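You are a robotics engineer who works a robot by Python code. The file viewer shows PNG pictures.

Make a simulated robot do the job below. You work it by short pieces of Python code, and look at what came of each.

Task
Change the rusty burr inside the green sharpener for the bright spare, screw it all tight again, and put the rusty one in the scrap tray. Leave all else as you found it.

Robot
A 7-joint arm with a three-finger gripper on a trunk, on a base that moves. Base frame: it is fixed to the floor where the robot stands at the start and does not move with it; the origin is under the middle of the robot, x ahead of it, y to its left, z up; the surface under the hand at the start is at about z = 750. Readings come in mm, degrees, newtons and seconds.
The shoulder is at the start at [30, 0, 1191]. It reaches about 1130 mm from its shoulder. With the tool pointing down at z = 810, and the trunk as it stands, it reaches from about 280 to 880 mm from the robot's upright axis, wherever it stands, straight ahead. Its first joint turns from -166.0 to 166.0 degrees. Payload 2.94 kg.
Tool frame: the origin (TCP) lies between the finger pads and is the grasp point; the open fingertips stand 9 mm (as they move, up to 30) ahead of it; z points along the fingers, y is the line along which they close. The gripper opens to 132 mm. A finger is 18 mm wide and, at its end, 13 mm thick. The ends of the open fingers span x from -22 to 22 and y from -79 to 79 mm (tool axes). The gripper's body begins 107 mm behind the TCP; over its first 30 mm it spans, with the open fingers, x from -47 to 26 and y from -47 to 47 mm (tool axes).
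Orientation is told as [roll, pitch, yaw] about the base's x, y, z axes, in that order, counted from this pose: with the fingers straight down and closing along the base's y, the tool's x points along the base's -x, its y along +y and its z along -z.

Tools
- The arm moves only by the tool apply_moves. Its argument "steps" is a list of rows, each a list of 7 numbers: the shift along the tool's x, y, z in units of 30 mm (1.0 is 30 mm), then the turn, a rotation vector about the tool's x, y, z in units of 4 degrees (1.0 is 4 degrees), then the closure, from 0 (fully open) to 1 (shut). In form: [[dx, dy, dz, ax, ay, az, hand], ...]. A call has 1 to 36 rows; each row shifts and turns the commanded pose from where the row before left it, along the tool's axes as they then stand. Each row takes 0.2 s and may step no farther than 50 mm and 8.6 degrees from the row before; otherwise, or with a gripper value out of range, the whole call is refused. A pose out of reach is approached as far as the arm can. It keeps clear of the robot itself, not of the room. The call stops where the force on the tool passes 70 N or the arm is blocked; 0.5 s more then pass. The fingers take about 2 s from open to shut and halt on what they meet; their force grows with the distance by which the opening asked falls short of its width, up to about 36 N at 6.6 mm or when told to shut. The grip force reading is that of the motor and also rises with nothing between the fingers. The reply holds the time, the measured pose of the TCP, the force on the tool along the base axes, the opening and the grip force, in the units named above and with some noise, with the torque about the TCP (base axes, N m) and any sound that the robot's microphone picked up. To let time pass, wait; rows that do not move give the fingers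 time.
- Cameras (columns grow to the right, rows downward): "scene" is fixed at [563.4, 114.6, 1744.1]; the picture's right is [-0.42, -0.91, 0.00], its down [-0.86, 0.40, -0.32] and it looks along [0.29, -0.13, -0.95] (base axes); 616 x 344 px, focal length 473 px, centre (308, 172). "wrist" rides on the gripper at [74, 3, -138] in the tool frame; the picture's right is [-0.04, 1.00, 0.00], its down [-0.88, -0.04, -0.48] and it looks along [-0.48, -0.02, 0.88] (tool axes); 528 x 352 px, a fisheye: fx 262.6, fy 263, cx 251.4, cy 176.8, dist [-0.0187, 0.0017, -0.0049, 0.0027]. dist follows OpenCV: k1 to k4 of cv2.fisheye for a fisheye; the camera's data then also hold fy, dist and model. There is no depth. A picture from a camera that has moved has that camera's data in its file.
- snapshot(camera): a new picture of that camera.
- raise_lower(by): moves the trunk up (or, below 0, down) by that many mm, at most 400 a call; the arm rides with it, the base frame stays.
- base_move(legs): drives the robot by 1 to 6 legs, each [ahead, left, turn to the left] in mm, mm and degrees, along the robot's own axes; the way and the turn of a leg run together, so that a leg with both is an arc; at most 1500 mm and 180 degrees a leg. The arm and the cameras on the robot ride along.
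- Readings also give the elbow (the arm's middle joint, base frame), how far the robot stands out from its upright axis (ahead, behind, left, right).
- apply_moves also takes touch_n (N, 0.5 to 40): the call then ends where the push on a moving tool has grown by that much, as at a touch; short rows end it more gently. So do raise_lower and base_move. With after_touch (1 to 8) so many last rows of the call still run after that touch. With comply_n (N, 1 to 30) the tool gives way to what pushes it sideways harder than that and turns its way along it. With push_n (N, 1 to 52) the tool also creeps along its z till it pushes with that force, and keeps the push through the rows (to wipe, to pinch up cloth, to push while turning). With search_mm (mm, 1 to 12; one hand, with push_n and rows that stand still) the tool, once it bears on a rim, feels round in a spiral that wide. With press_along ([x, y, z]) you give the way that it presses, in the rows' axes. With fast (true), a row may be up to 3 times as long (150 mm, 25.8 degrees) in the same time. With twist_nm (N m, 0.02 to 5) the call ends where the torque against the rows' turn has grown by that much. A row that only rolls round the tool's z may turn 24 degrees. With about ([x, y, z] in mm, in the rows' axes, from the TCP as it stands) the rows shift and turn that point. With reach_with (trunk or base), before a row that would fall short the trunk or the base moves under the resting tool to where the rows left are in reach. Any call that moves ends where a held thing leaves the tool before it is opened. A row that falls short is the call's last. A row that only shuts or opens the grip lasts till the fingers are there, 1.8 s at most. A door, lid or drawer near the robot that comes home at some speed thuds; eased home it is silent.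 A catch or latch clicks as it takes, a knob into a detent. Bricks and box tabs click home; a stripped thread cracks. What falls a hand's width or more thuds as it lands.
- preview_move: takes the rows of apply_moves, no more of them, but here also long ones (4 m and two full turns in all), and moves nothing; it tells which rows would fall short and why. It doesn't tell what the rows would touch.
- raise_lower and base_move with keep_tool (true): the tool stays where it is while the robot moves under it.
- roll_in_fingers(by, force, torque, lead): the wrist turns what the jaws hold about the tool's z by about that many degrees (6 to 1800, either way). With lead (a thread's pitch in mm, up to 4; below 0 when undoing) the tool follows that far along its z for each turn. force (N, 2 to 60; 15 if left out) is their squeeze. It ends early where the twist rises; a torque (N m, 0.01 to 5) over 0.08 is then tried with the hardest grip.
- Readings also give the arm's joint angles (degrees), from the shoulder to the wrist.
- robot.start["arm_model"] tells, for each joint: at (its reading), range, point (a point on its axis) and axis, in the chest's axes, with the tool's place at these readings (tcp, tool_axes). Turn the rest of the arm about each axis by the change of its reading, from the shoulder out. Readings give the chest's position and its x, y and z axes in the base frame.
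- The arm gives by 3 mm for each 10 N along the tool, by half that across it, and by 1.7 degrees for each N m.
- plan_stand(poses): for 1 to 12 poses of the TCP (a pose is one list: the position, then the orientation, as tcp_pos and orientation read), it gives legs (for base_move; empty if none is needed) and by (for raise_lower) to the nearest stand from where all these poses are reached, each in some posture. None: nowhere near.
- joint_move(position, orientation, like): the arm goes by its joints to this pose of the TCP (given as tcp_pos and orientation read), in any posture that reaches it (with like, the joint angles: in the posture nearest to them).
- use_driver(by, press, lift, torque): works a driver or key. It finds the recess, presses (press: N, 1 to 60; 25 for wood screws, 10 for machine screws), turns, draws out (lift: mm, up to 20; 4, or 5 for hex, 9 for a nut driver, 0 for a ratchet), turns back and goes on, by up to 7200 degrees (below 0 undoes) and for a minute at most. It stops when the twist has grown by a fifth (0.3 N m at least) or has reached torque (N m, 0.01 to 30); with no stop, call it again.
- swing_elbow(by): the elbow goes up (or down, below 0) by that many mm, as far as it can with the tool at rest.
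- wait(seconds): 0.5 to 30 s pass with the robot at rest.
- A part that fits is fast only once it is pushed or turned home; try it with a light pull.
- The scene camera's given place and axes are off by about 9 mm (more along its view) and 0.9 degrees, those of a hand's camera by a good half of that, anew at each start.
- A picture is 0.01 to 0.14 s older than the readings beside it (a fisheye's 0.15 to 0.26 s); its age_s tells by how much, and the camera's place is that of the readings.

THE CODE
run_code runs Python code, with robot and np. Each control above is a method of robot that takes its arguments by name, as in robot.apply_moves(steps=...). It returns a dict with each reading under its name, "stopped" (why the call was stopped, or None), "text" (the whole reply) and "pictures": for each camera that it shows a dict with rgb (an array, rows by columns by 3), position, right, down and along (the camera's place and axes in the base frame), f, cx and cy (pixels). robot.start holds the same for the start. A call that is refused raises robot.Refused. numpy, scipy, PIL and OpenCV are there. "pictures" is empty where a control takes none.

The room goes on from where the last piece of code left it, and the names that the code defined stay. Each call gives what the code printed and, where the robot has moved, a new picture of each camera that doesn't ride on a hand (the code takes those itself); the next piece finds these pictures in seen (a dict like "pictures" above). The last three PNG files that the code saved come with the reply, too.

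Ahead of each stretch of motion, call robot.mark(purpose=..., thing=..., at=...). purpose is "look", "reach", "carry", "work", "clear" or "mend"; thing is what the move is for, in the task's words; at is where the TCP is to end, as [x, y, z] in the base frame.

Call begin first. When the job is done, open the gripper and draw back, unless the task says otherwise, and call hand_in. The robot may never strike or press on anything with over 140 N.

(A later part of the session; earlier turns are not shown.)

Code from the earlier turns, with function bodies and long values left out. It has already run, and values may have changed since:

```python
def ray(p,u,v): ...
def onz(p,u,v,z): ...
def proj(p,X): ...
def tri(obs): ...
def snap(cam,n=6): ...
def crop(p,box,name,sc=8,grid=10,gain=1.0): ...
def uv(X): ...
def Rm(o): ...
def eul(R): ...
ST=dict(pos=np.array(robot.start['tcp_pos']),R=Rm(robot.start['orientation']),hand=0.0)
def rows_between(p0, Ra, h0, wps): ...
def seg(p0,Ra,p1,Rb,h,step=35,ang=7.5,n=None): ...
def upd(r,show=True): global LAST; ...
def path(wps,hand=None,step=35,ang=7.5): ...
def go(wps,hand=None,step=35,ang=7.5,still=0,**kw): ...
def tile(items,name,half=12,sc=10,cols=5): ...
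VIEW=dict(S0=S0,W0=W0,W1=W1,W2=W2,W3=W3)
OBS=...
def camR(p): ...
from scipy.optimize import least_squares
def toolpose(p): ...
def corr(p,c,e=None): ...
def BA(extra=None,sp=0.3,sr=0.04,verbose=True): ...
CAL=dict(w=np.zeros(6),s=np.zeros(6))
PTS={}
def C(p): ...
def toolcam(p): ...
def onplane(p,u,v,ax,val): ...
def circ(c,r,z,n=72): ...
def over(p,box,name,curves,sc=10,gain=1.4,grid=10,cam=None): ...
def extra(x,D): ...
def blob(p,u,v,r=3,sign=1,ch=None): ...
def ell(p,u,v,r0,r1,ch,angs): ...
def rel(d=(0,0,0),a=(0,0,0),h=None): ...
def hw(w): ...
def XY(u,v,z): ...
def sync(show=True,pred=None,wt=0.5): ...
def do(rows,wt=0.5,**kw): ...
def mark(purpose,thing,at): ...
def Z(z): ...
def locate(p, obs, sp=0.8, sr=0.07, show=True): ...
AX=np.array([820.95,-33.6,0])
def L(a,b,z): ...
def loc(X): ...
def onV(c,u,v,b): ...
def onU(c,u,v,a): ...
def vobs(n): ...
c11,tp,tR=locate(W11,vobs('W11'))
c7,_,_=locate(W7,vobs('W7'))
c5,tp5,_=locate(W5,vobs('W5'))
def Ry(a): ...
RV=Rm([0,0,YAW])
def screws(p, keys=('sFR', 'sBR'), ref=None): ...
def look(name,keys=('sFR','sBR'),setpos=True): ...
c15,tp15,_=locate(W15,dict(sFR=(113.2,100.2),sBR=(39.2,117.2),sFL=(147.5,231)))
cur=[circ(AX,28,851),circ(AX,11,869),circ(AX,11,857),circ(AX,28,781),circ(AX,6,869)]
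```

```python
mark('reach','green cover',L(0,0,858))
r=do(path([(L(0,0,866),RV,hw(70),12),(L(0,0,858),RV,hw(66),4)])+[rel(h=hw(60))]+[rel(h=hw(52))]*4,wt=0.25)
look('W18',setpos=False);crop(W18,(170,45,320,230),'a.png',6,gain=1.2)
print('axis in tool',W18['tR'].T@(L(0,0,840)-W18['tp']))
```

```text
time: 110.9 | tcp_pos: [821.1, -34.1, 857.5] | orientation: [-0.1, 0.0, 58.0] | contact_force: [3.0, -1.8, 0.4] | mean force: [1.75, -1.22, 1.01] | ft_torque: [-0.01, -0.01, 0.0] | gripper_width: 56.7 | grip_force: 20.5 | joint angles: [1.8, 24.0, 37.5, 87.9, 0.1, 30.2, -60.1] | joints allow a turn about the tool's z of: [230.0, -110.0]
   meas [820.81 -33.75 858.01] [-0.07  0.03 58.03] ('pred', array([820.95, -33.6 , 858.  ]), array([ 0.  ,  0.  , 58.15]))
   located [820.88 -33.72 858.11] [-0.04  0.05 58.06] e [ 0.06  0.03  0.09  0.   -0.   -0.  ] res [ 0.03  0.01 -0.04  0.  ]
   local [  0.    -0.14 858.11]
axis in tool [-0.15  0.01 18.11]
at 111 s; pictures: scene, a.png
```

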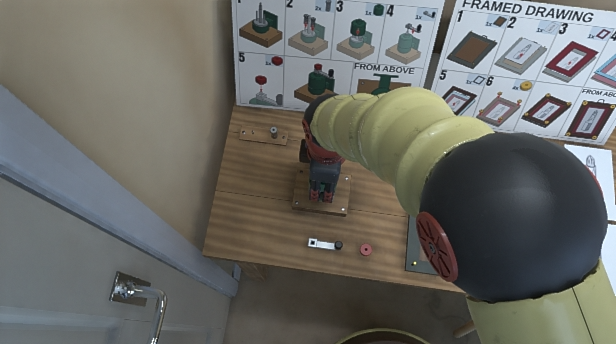

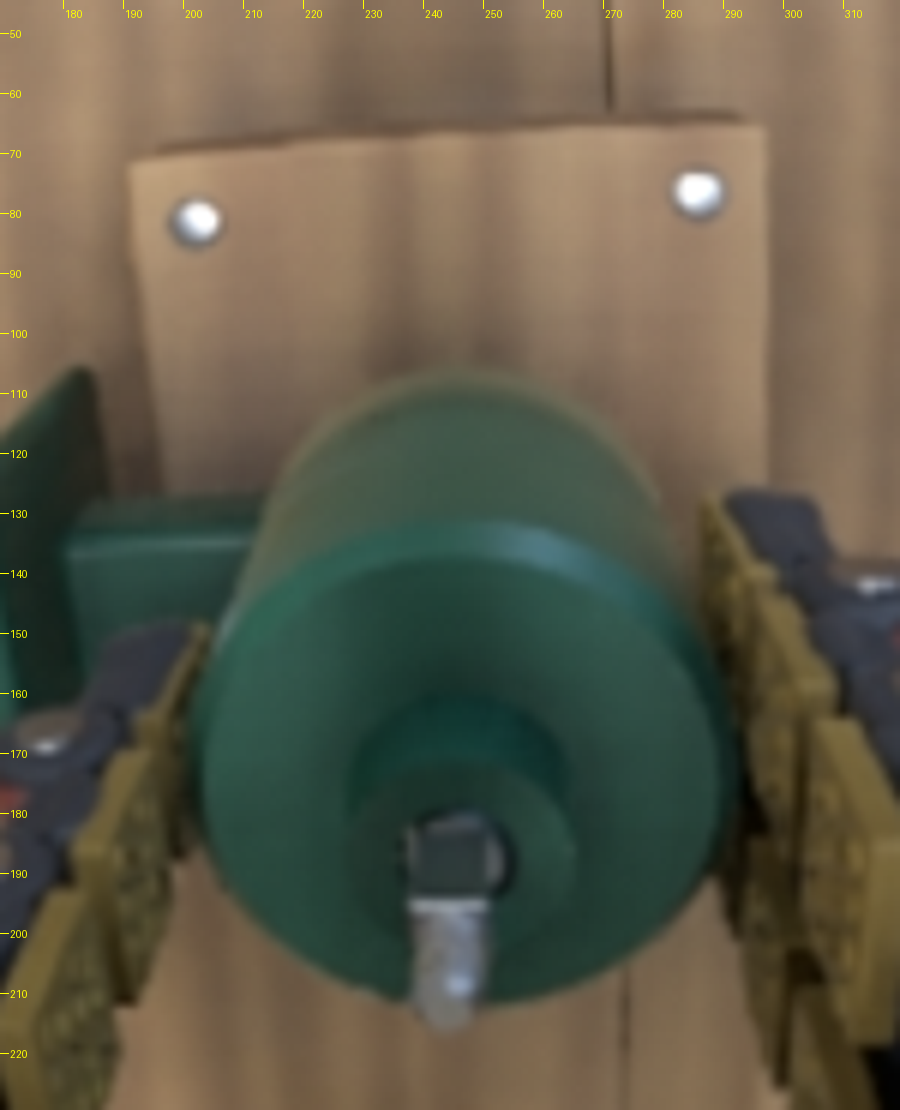

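```python
mark('carry','green cover',L(0,0,968))
r=do(path([(L(0.2,0,868),RV,None,2.5),(L(0.2,0,908),RV,None,5)]),wt=0.25,touch_n=12)
look('W19',setpos=False);crop(W19,(170,45,320,230),'b.png',6,gain=1.2)
if not r['stopped']:
    r=do(path([(L(0,0,968),RV,None,12)]),wt=0.25)
    look('W20',setpos=False);crop(W20,(170,45,320,230),'a.png',6,gain=1.2)
```

```text
time: 113.7 | tcp_pos: [821.5, -33.9, 906.4] | orientation: [0.0, 0.1, 58.0] | contact_force: [-0.3, 0.7, -0.2] | ft_torque: [-0.02, 0.01, 0.01] | gripper_width: 56.7 | grip_force: 20.7 | joint angles: [1.8, 19.8, 35.6, 89.8, 0.1, 34.6, -60.0] | joints allow a turn about the tool's z of: [230.0, -110.0]
   meas [821.01 -33.64 906.72] [ 0.03  0.11 58.04] ('pred', array([821.12, -33.71, 908.  ]), array([ 0.  ,  0.  , 58.15]))
   located [820.56 -33.72 906.15] [ 0.08  0.14 58.09] e [-0.39 -0.07 -0.54 -0.01  0.03  0.  ] res [-0.32 -0.    0.37 -0.07]
   local [ -0.27  -0.31 906.15]
time: 115.4 | tcp_pos: [822.7, -34.1, 968.9] | orientation: [-0.1, 0.0, 58.0] | contact_force: [-0.1, -1.1, -1.4] | ft_torque: [0.03, 0.0, 0.0] | gripper_width: 56.7 | grip_force: 21.2 | joint angles: [1.8, 15.3, 32.8, 91.0, 0.1, 40.7, -60.0] | joints allow a turn about the tool's z of: [230.0, -110.0]
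   meas [822.4  -33.72 968.37] [-0.01  0.02 58.02] ('pred', array([820.95, -33.6 , 968.  ]), array([ 0.  ,  0.  , 58.15]))
   located [822.54 -33.52 968.32] [ 0.09  0.03 58.04] e [ 0.12  0.17 -0.07  0.01 -0.01  0.  ] res [-0.09 -0.03  0.09  0.07]
   local [  1.31   0.91 968.32]
at 115 s; pictures: scene, b.png, a.png
```

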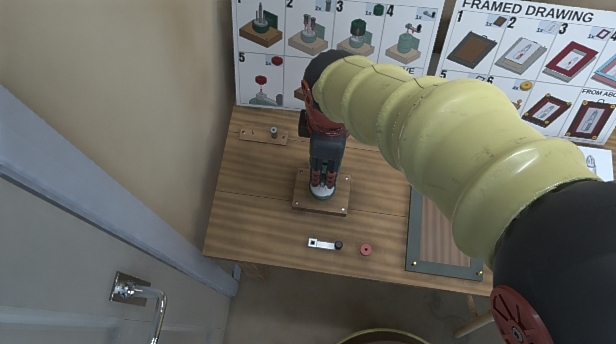

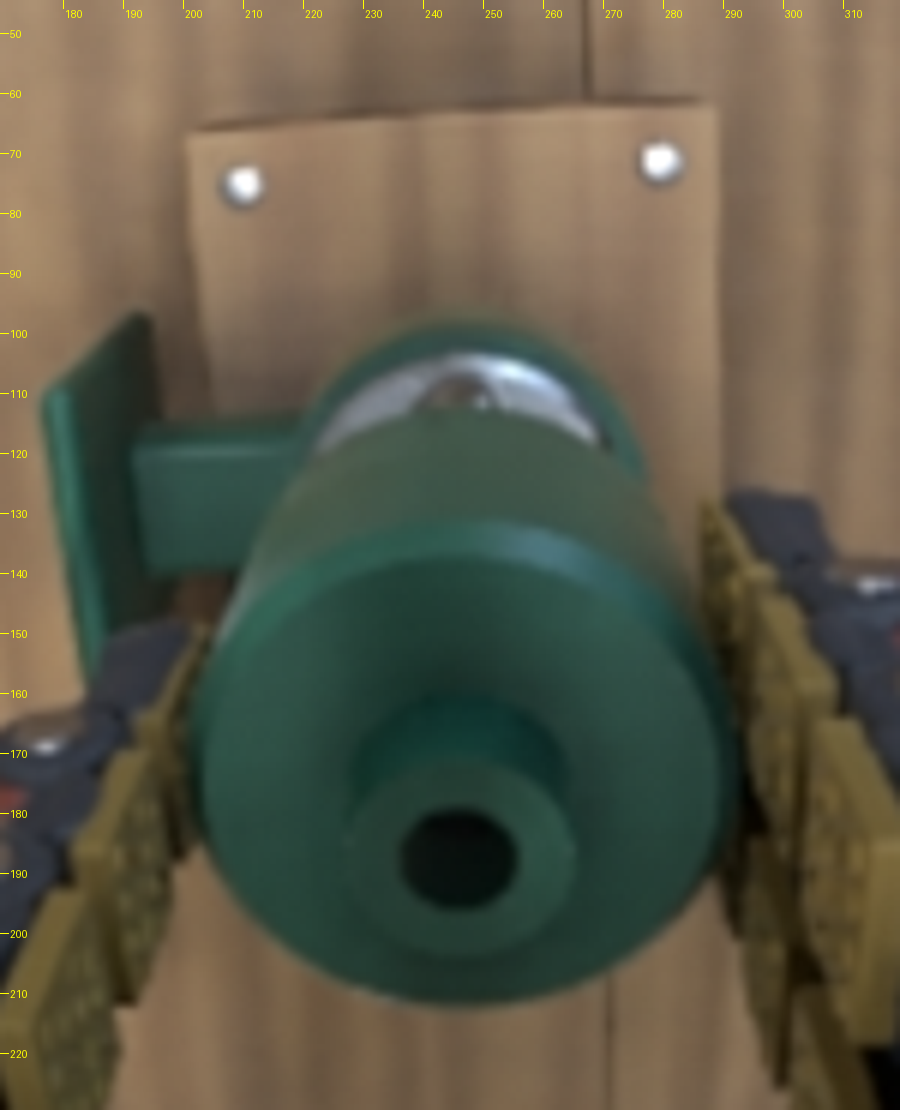

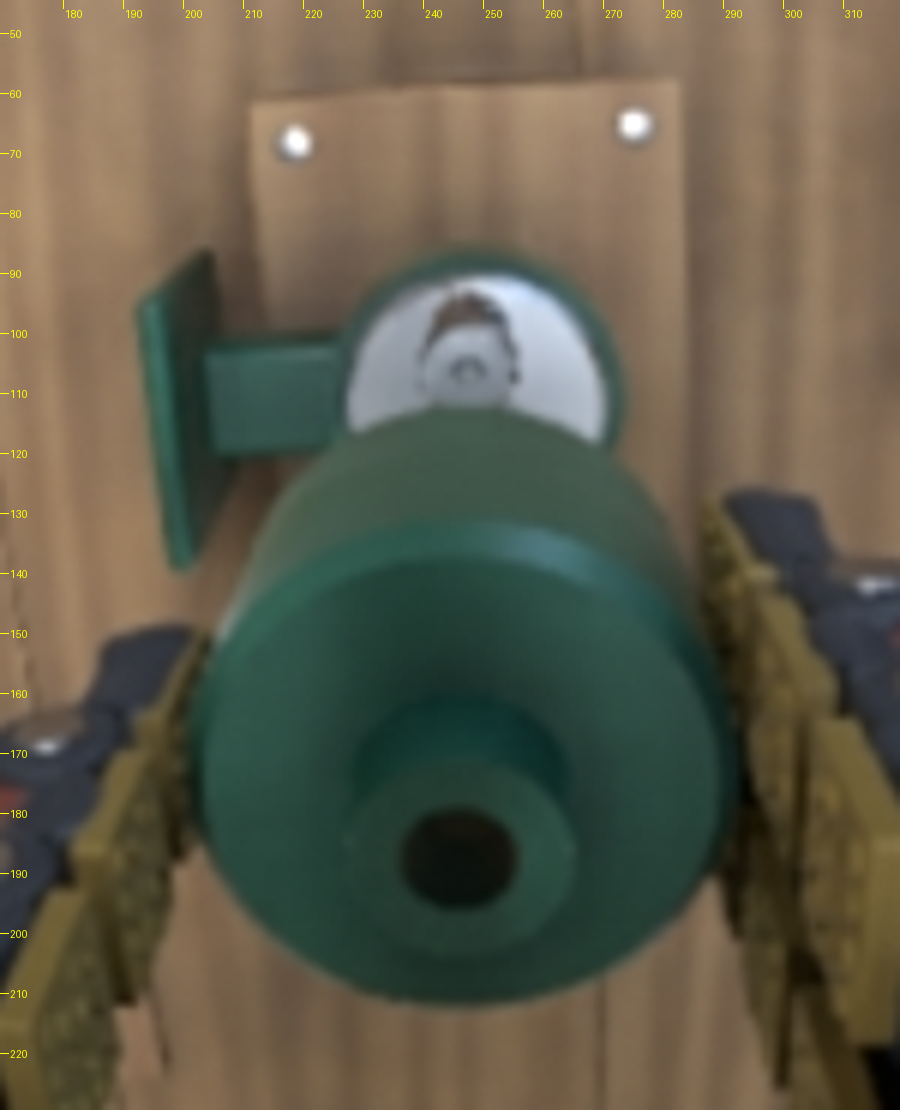

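```python
T=toolcam(W20);cb=onplane(T,246,112,0,28.5);print(cb)
zc=750+cb[2]
mark('carry','green cover',L(-105,95,zc))
r=do(path([(L(-50,45,968),RV),(L(-92,83,940),RV),(L(-105,95,890),RV),(L(-105,95,zc+35),RV,None,28),(L(-105,95,zc+14),RV,None,11)]),wt=0.25)
r=do([rel((0,0,3))]*2+[rel((0,0,1.5))]*12,touch_n=2.5)
look('W21',keys=(),setpos=False);crop(W21,(0,0,528,352),'w.png',3,20)
S2=snap('scene');crop(S2,(295,150,365,210),'c.png',16)
```

```text
[28.5   1.19 50.21]
time: 117.9 | tcp_pos: [783.6, 103.7, 814.5] | orientation: [0.0, 0.1, 58.0] | contact_force: [-0.2, 0.8, -1.0] | ft_torque: [0.01, 0.02, -0.01] | gripper_width: 56.7 | grip_force: 20.9 | joint angles: [-13.0, 25.5, 40.8, 89.1, 0.1, 24.5, -45.3] | joints allow a turn about the tool's z of: [210.0, -120.0]
   meas [782.73 103.99 814.07] [ 0.03  0.11 58.03] ('pred', array([781.89, 102.5 , 814.21]), array([ 0.  ,  0.  , 58.15]))
time: 120.6 | tcp_pos: [782.1, 103.0, 798.8] | orientation: [-0.1, 0.1, 58.0] | contact_force: [-0.3, 0.3, -0.7] | ft_torque: [0.0, -0.02, 0.0] | gripper_width: 56.7 | grip_force: 20.6 | joint angles: [-12.9, 27.3, 41.4, 88.1, 0.1, 23.0, -45.3] | joints allow a turn about the tool's z of: [210.0, -120.0] | stopped in row 11: the force on the tool changed by as much as was asked; the commanded pose now lies on the row's line, as far along as the tool got
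   meas [781.6  103.38 798.4 ] [-0.04  0.08 57.99]
at 121 s; pictures: scene, w.png, c.png
```

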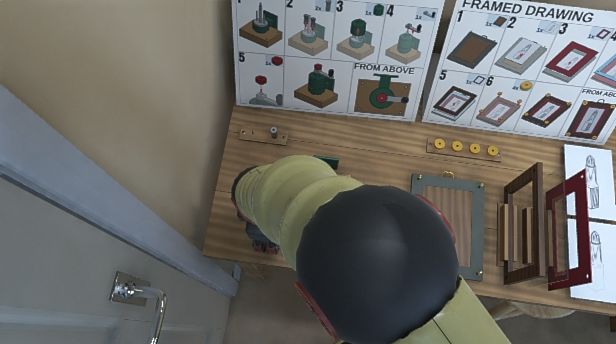

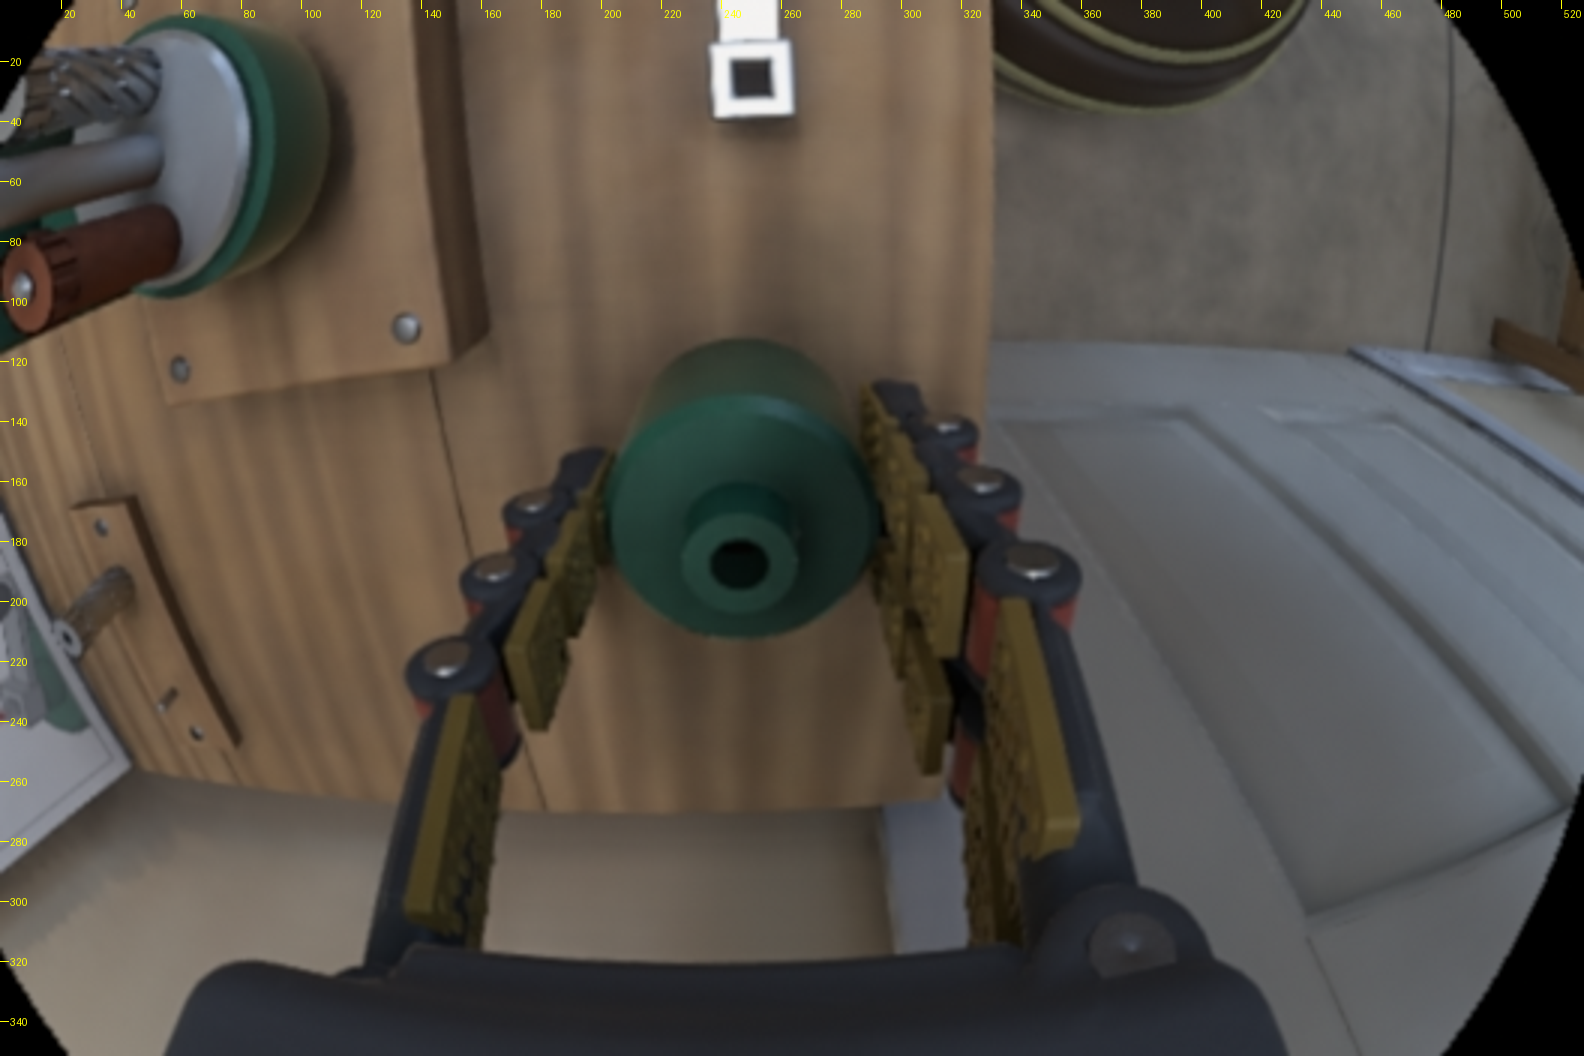

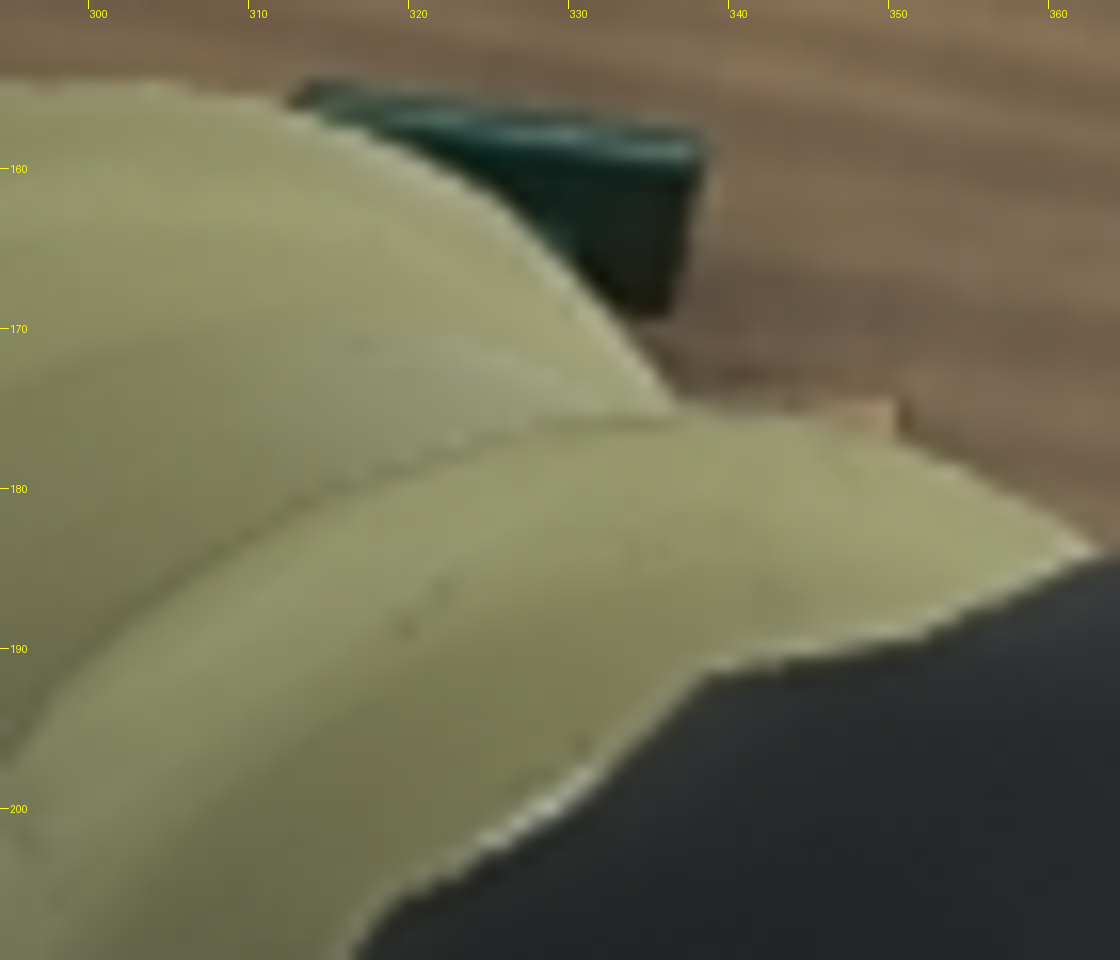

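```python
COVER_T=(ST['pos'].copy(),ST['R'].copy())
crop(W21,(0,0,150,140),'b.png',8,gain=1.6);crop(W21,(0,160,100,260),'c.png',10,gain=1.6)
mark('clear','green cover',ST['pos']+Z(60))
r=do([rel(h=hw(72)),rel(h=hw(72)),rel(h=hw(72)),rel((0,0,-10),h=hw(72)),rel((0,0,-22),h=hw(72)),rel((0,0,-28),h=hw(72))],wt=0.25)
look('W22',keys=(),setpos=False)
mark('reach','rusty burr',L(-15,40,935))
r=do(path([(L(-80,80,915),RV,hw(50)),(L(-15,40,935),RV,hw(30),25)])+[rel(h=hw(30))],wt=0.25)
look('W23',setpos=False);crop(W23,(160,15,300,165),'a.png',8,gain=1.3)
```

```text
time: 122.7 | tcp_pos: [781.5, 101.6, 857.7] | orientation: [-0.1, 0.1, 58.0] | contact_force: [0.2, -0.1, 1.0] | ft_torque: [0.0, 0.0, 0.02] | gripper_width: 72.0 | grip_force: 0.0 | joint angles: [-12.9, 21.3, 39.3, 91.3, 0.0, 27.9, -45.3] | joints allow a turn about the tool's z of: [210.0, -120.0]
   meas [781.55 102.4  857.53] [-0.04  0.14 57.95] ('pred', array([781.61, 103.48, 858.4 ]), array([-0.04,  0.08, 57.99]))
time: 124.3 | tcp_pos: [830.8, 5.5, 932.9] | orientation: [0.3, 0.0, 58.0] | contact_force: [0.2, -0.8, 0.0] | ft_torque: [0.01, 0.01, 0.0] | gripper_width: 30.5 | grip_force: 0.1 | joint angles: [-2.1, 18.6, 34.2, 89.1, 0.3, 38.0, -56.5] | joints allow a turn about the tool's z of: [220.0, -110.0]
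   meas [830.22   5.76 932.89] [ 0.27  0.01 58.02] ('pred', array([829.32,   8.29, 935.  ]), array([ 0.  ,  0.  , 58.15]))
   weak sFR (np.float32(0.56120753), np.float64(258.992225050321), np.float64(33.233985647960324))
   weak sBR (np.float32(0.44971707), np.float64(195.00094257415182), np.float64(39.06801004894676))
at 124 s; pictures: scene, b.png, c.png, a.png
```

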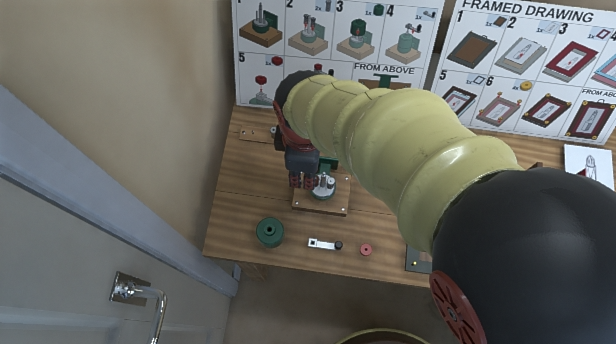

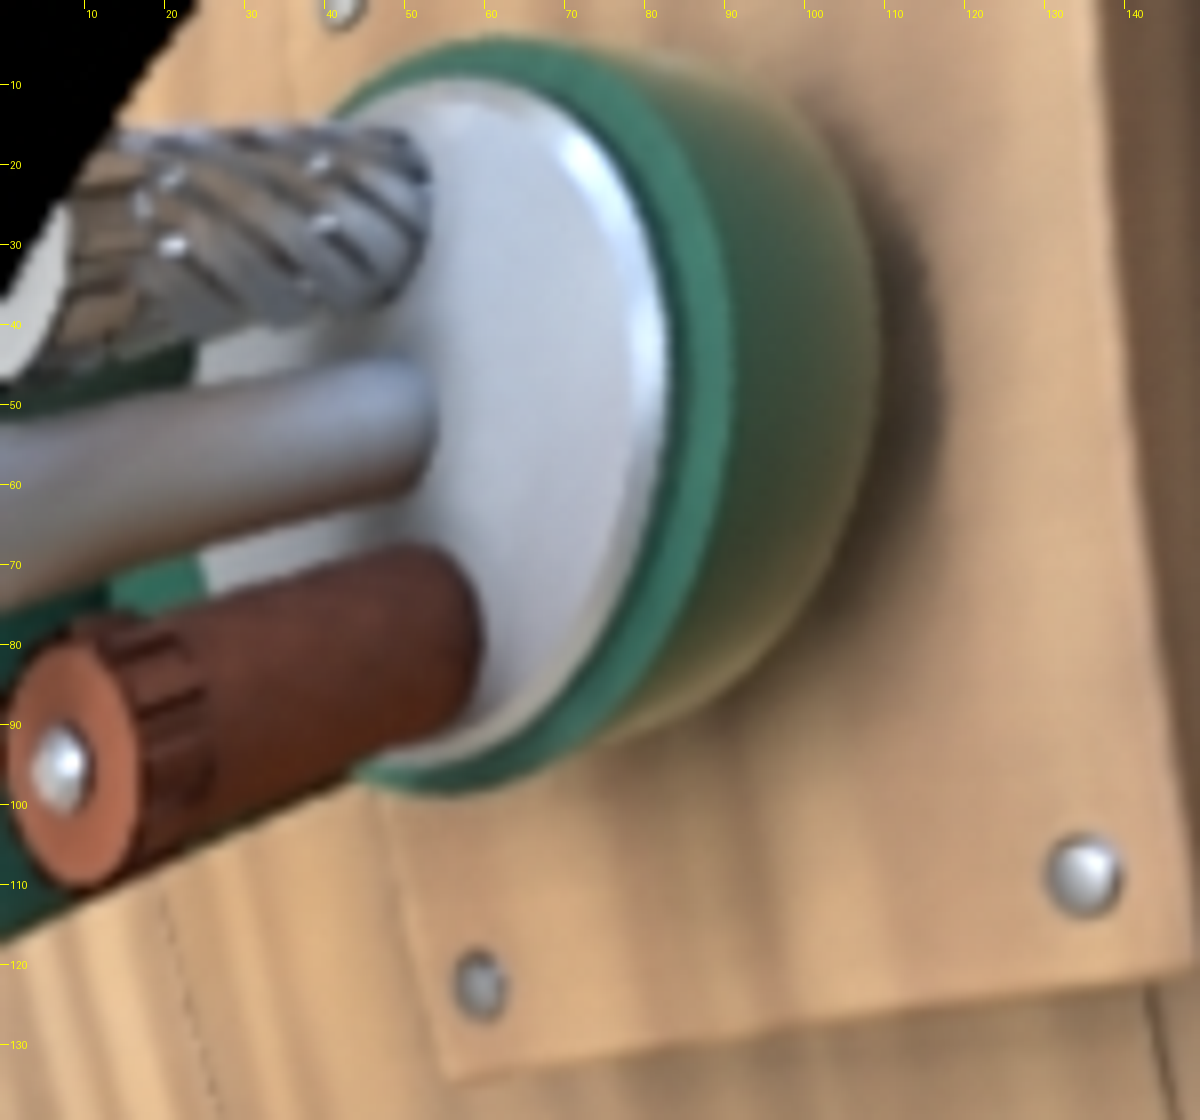

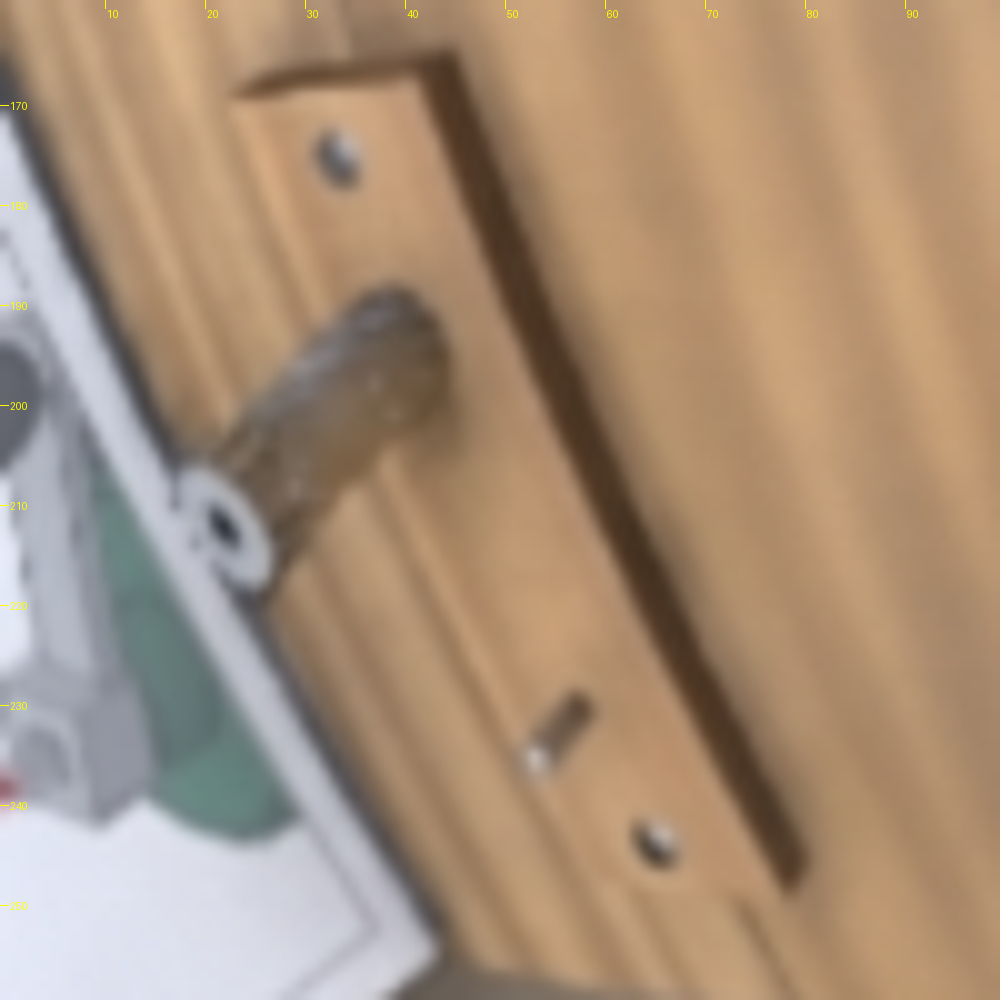

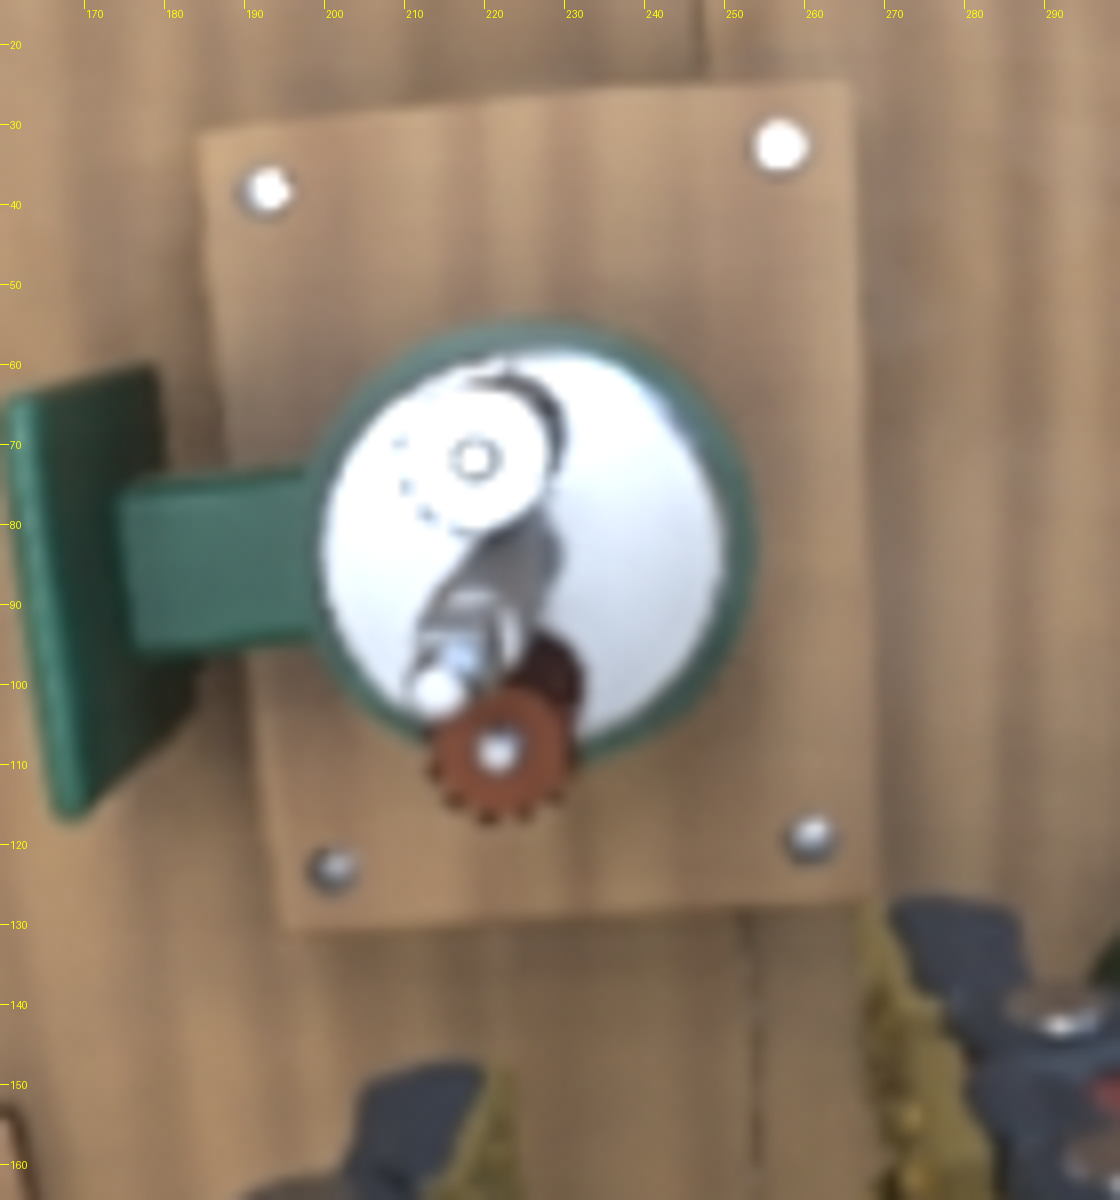

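```python
print(proj(C(W23),[PTS[k] for k in('sFR','sBR','sFL','sBL')]),W23['age_s'],W23['position'])
for i in range(4):
    p=robot.snapshot(camera='wrist')['pictures']['wrist'];p['rgb']=p['rgb'].astype(float)
    print(p['position'],p['age_s'],blob(p,258,33,5),toolpose(p)[0])
crop(p,(160,15,300,165),'a.png',6,gain=1.0);crop(W22,(0,0,528,352),'w.png',3,20)
```

```text
[[263.39  35.43]
 [199.4   40.27]
 [266.84 121.59]
 [207.33 124.83]] 0.223 [ 788.68  -55.86 1070.81]
[ 788.1  -55.6 1070.8] 0.223 (257.1618947368421, 32.65326315789474) [829.65   6.02 932.87]
[ 788.1  -55.6 1070.8] 0.223 (257.1496738757295, 32.661402906511036) [829.65   6.02 932.87]
[ 788.1  -55.6 1070.8] 0.223 (257.153236303396, 32.656727014554484) [829.65   6.02 932.87]
[ 788.1  -55.6 1070.8] 0.223 (257.1412448318248, 32.65627444407196) [829.65   6.02 932.87]
at 124 s; pictures: a.png, w.png
```

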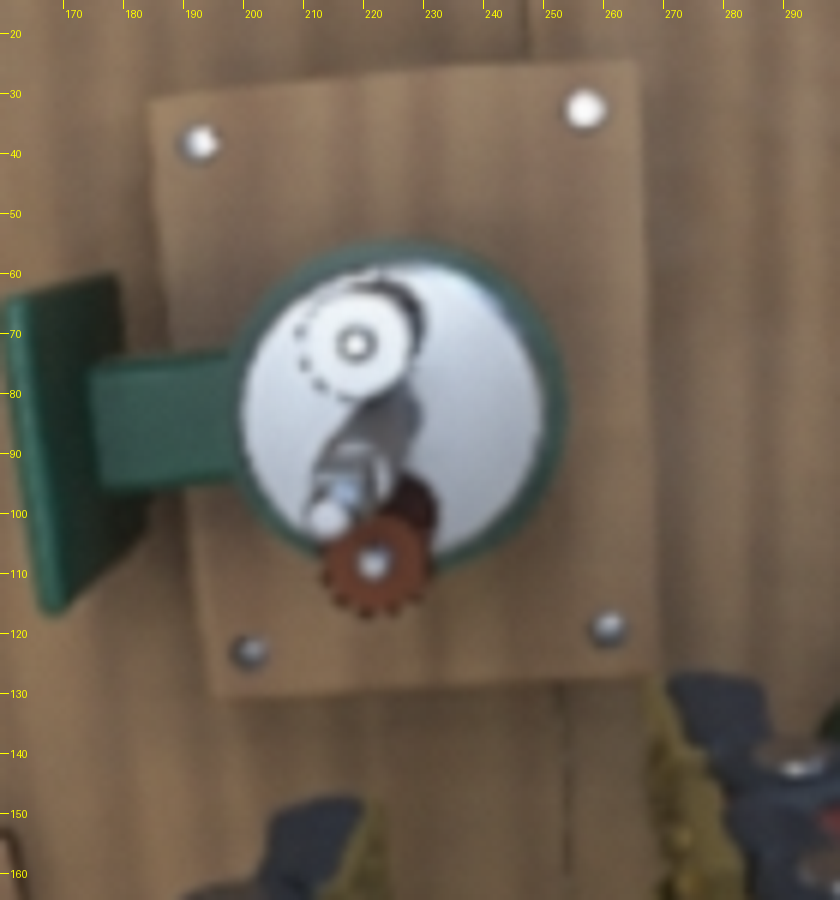

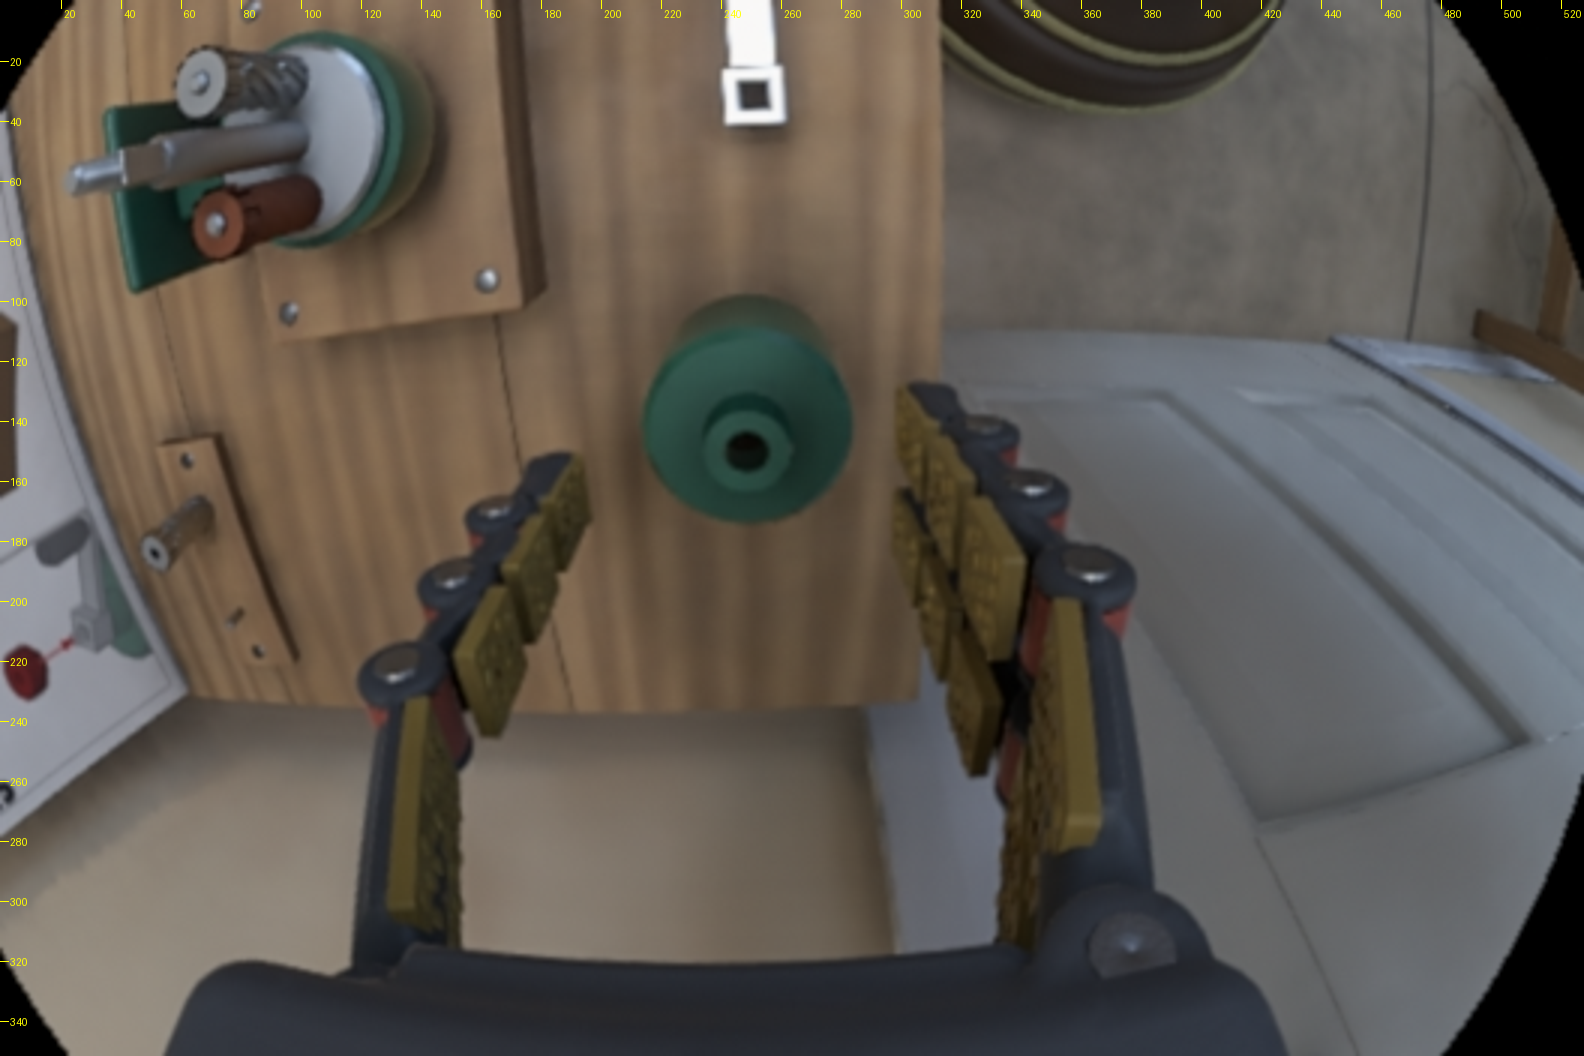

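```python
VIEW.update(W15=W15,W21=W21,W22=W22,W23=W23)
def add(n,**kw):
    for k,v in kw.items(): OBS.setdefault(k,{})[n]=v
add('W15',sFR=(113.2,100.2),sBR=(39.2,117.2),sFL=(147.5,231))
add('W21',sFL=(135.0,108.8),sBL=(59.6,122.6),rusty=(8.7,94.9),spare=(22,212.2),rackR=(33.5,175.3),rackL=(65.2,243.7))
add('W22',sFL=(162.3,92.7),sBL=(96,104),rusty=(72.3,74),good=(66.7,27),spare=(51.3,183.8),rackR=(62,153),rackL=(85.7,216.5),stud=(23.7,60.3))
add('W23',sFR=(257.0,33.0),sBR=(192.7,38.5),sFL=(260.9,119.3),sBL=(201.2,123.4),rusty=(221.9,108.2),good=(218.9,71.7),stud=(214.1,100.8))
add('W20',good=(247.3,106.3),**screws(W20))
add('W18',stud=(244.3,212.5),**screws(W18))
items=[(k+' '+n,VIEW[n],*OBS[k][n]) for n in('W15','W21','W22','W23','W20','W18') for k in OBS if n in OBS[k]]
tile(items,'a.png',cols=7,half=11)
```

```text
at 124 s; pictures: a.png
```

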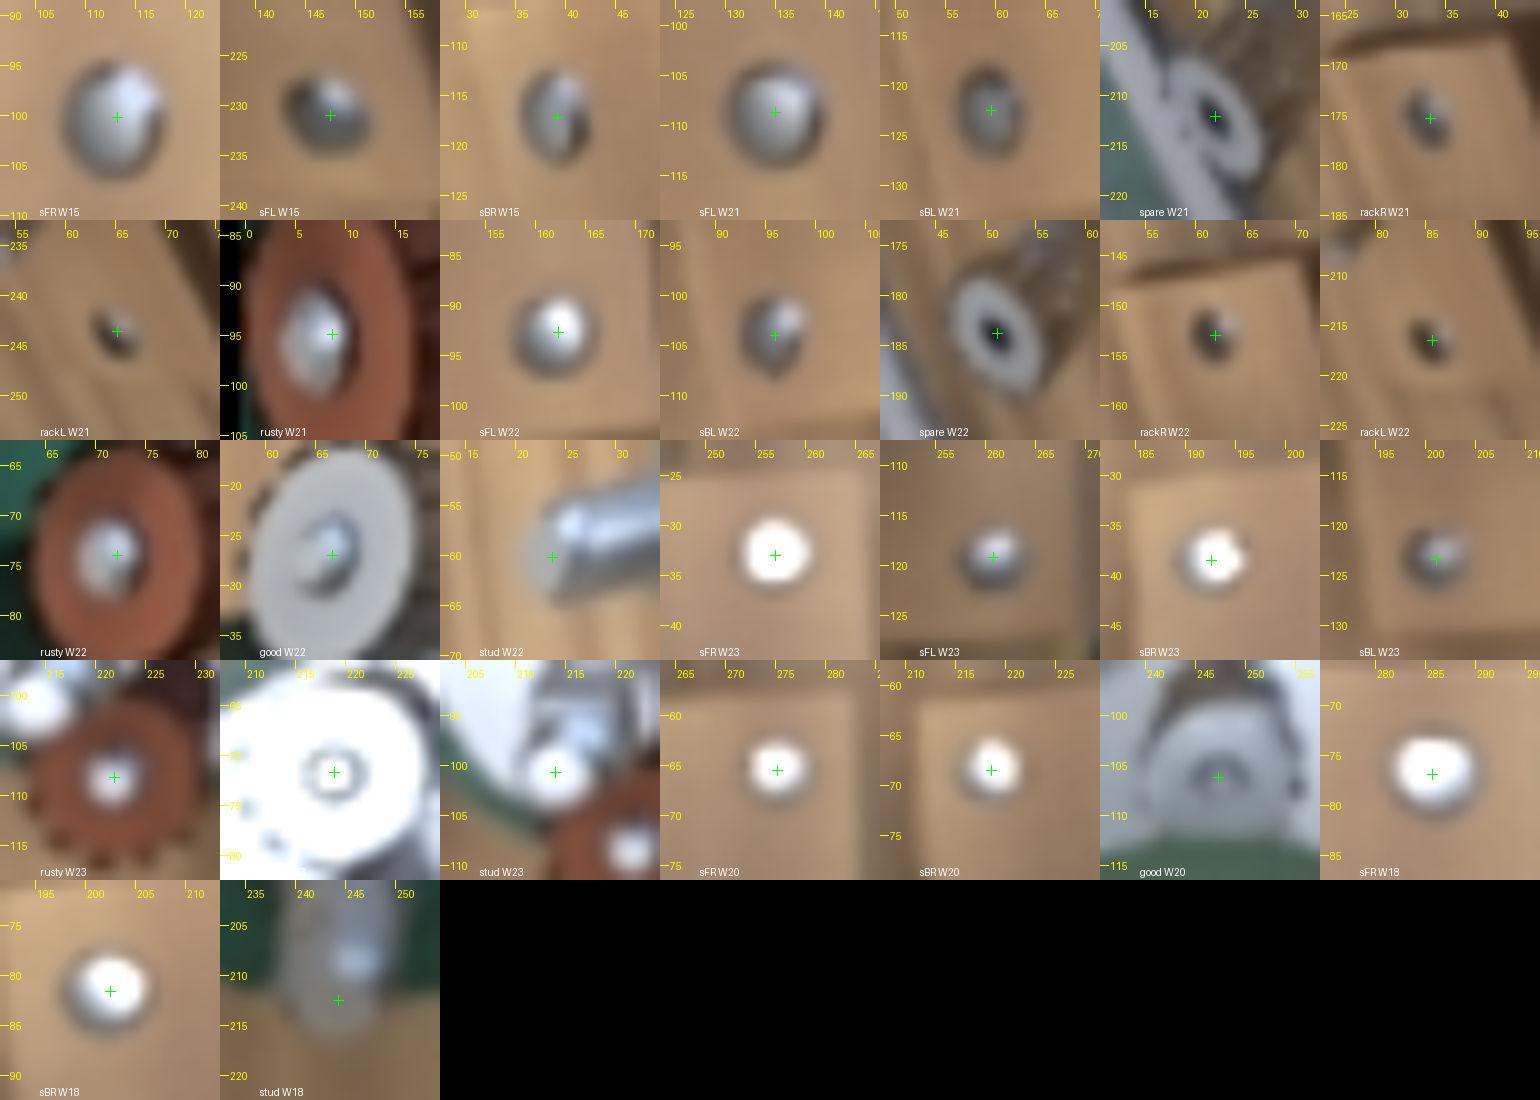

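```python
add('W15',sFR=(112.9,100.6),sBR=(39.1,117.3),sFL=(147.3,231));add('W21',sFL=(135.1,109.0),rusty=(8.3,94.9),rackL=(65.0,243.9))
add('W22',sFL=(162.1,93.1),sBL=(96,104.1),rusty=(72.0,74.1),good=(66.4,27),spare=(51.2,183.9),rackL=(85.7,216.7),stud=(23.3,60.3))
add('W23',rusty=(221.9,108.1),stud=(214.2,101.1));add('W18',stud=(244.0,212.5))
SPV=dict(W23=6,W22=4,W20=3,W8=2,W11=2,W2=1.5,W3=1.5,W1=2)
def BA2():
    names=[k for k in OBS if len(OBS[k])>1]; wv=sorted({n for k in names for n in OBS[k] if n[0]=='W'})
    X0=[PTS[k] if k in PTS else tri([(C(VIEW[n]),*xy) for n,xy in OBS[k].items()])[0] for k in names]
    x0=np.r_[CAL['w'],CAL['s'],np.zeros(6*len(wv)),np.ravel(X0)];byv={}
    for i,k in enumerate(names):
        for n,xy in OBS[k].items(): byv.setdefault(n,[]).append((i,*xy))
    sig=np.array([[SPV.get(n,0.7)]*3+[0.15 if n in SPV else 0.07]*3 for n in wv]);o=12+6*len(wv)
    def f(x,rep=False):
        E=x[12:o].reshape(-1,6);P=x[o:].reshape(-1,3);res=[]
        for n,l in byv.items():
            l=np.array(l);c=corr(VIEW[n],x[:6],E[wv.index(n)]) if n[0]=='W' else corr(VIEW[n],x[6:12])
            d=proj(c,P[l[:,0].astype(int)])-l[:,1:];res+=list(d.ravel()/0.25)
            if rep:
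                VIEW[n]['cam']={k:v for k,v in c.items() if k!='cam'};print(n,'rms',np.sqrt((d**2).mean()).round(2),E[wv.index(n)] if n[0]=='W' else '')
        res+=list(x[:3]/3.5)+list(x[3:6]/0.4)+list(x[6:9]/8)+list(x[9:12]/0.7)+list((E/sig).ravel());D=dict(zip(names,P))
        for g in(('sFR','sFL','sBR','sBL'),('y1','y2','y3','y4'),('rackR','rackL')): res+=[(D[a][2]-D[g[0]][2])/0.2 for a in g[1:]]
        return np.array(res+list(extra(x,D)))
    s=least_squares(f,x0);x=s.x;sd=np.sqrt(np.diag(np.linalg.inv(s.jac.T@s.jac)));CAL['w'],CAL['s']=x[:6],x[6:12];f(x,True);print('w',x[:6],sd[:6])
    for i,k in enumerate(names):
        PTS[k]=x[o+3*i:o+3*i+3]
        if k[0] not in'py': print(k,PTS[k],sd[o+3*i:o+3*i+3],loc(PTS[k]))
BA2()
print(loc(np.mean([PTS[k] for k in('sFR','sFL','sBR','sBL')],0)))
for n in('W5','W13','W18'): print(n,loc(locate(VIEW[n],screws(VIEW[n]),show=False)[1]))
B=PTS['rusty'];zt=B[2]
over(W21,(0,0,120,125),'a.png',[circ(B,7.5,zt),circ(B,8,zt-6),circ(B,7,zt-34),circ(AX,5,zt-34),circ(AX,24.5,zt-35),circ(AX,28,809)],9,1.5,cam=W21['cam'])
```

```text
S0 rms 0.14 
W2 rms 0.14 [ 0.83  0.66 -0.14  0.03  0.12 -0.16]
W3 rms 0.12 [ 1.17  0.17 -0.87  0.09  0.11 -0.03]
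W4 rms 0.09 [ 0.53 -0.77  0.08 -0.04 -0.05 -0.01]
W5 rms 0.05 [ 0.35  0.24  0.2  -0.   -0.03 -0.  ]
W6 rms 0.1 [-1.23  0.29 -0.06 -0.02  0.02  0.01]
W11 rms 0.06 [0.49 0.1  0.34 0.08 0.07 0.02]
W8 rms 0.04 [ 0.57 -0.27  1.43  0.01 -0.03 -0.03]
W15 rms 0.09 [-0.63  0.34 -0.67  0.02  0.04  0.  ]
W23 rms 0.1 [-4.31  5.33 -1.13  0.15 -0.03 -0.06]
W20 rms 0.06 [ 0.09  0.43 -1.04  0.01 -0.05  0.03]
W18 rms 0.07 [ 0.34  0.13  0.93  0.01  0.01 -0.01]
W7 rms 0.09 [-0.03 -0.   -0.09  0.02  0.    0.02]
W21 rms 0.1 [ 0.08 -0.67 -0.36 -0.03  0.04  0.  ]
W22 rms 0.09 [-0.34 -0.61 -3.67  0.01 -0.22  0.1 ]
W1 rms 0.07 [ 0.59  1.38  0.68  0.07 -0.05  0.02]
w [ 3.8  -2.62 -1.6  -0.28 -0.01  0.25] [0.45 0.57 1.1  0.12 0.11 0.16]
sFR [765.26 -57.56 777.58] [0.45 0.46 1.26] [-34.66 -49.74 777.58]
sFL [817.74  27.12 777.55] [0.46 0.5  1.27] [-34.77  49.88 777.55]
sBR [824.31 -94.1  777.64] [0.51 0.5  1.27] [ 34.78 -49.62 777.64]
sBL [877.02  -9.71 777.62] [0.53 0.55 1.27] [ 35.02  49.88 777.62]
nut [820.95 -33.78 898.41] [0.55 0.56 1.46] [  0.1   -0.15 898.41]
knob [792.88 -79.38 902.58] [0.51 0.48 1.6 ] [  0.31 -53.7  902.58]
spare [988.88   9.18 791.51] [1.03 0.78 1.45] [120.07 124.95 791.51]
rackR [977.48  -9.51 755.52] [0.98 0.77 1.52] [120.24 103.07 755.52]
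rackL [1026.51   69.98  755.57] [1.17 0.94 1.52] [119.95 196.46 755.57]
knob2 [792.21 -80.27 900.68] [0.47 0.48 1.28] [  0.22 -54.81 900.68]
rusty [829.73 -20.15 849.82] [0.5  0.51 1.22] [  0.36  16.06 849.82]
good [812.89 -47.15 849.96] [0.49 0.5  1.26] [  0.3  -15.76 849.96]
stud [821.48 -33.18 891.75] [0.49 0.52 1.2 ] [  0.23   0.64 891.75]
[  0.09   0.1  777.6 ]
W5 [  0.45  -0.68 918.05]
W13 [ -0.16   0.34 903.51]
W18 [  0.08   0.06 858.41]
at 124 s; pictures: a.png
```

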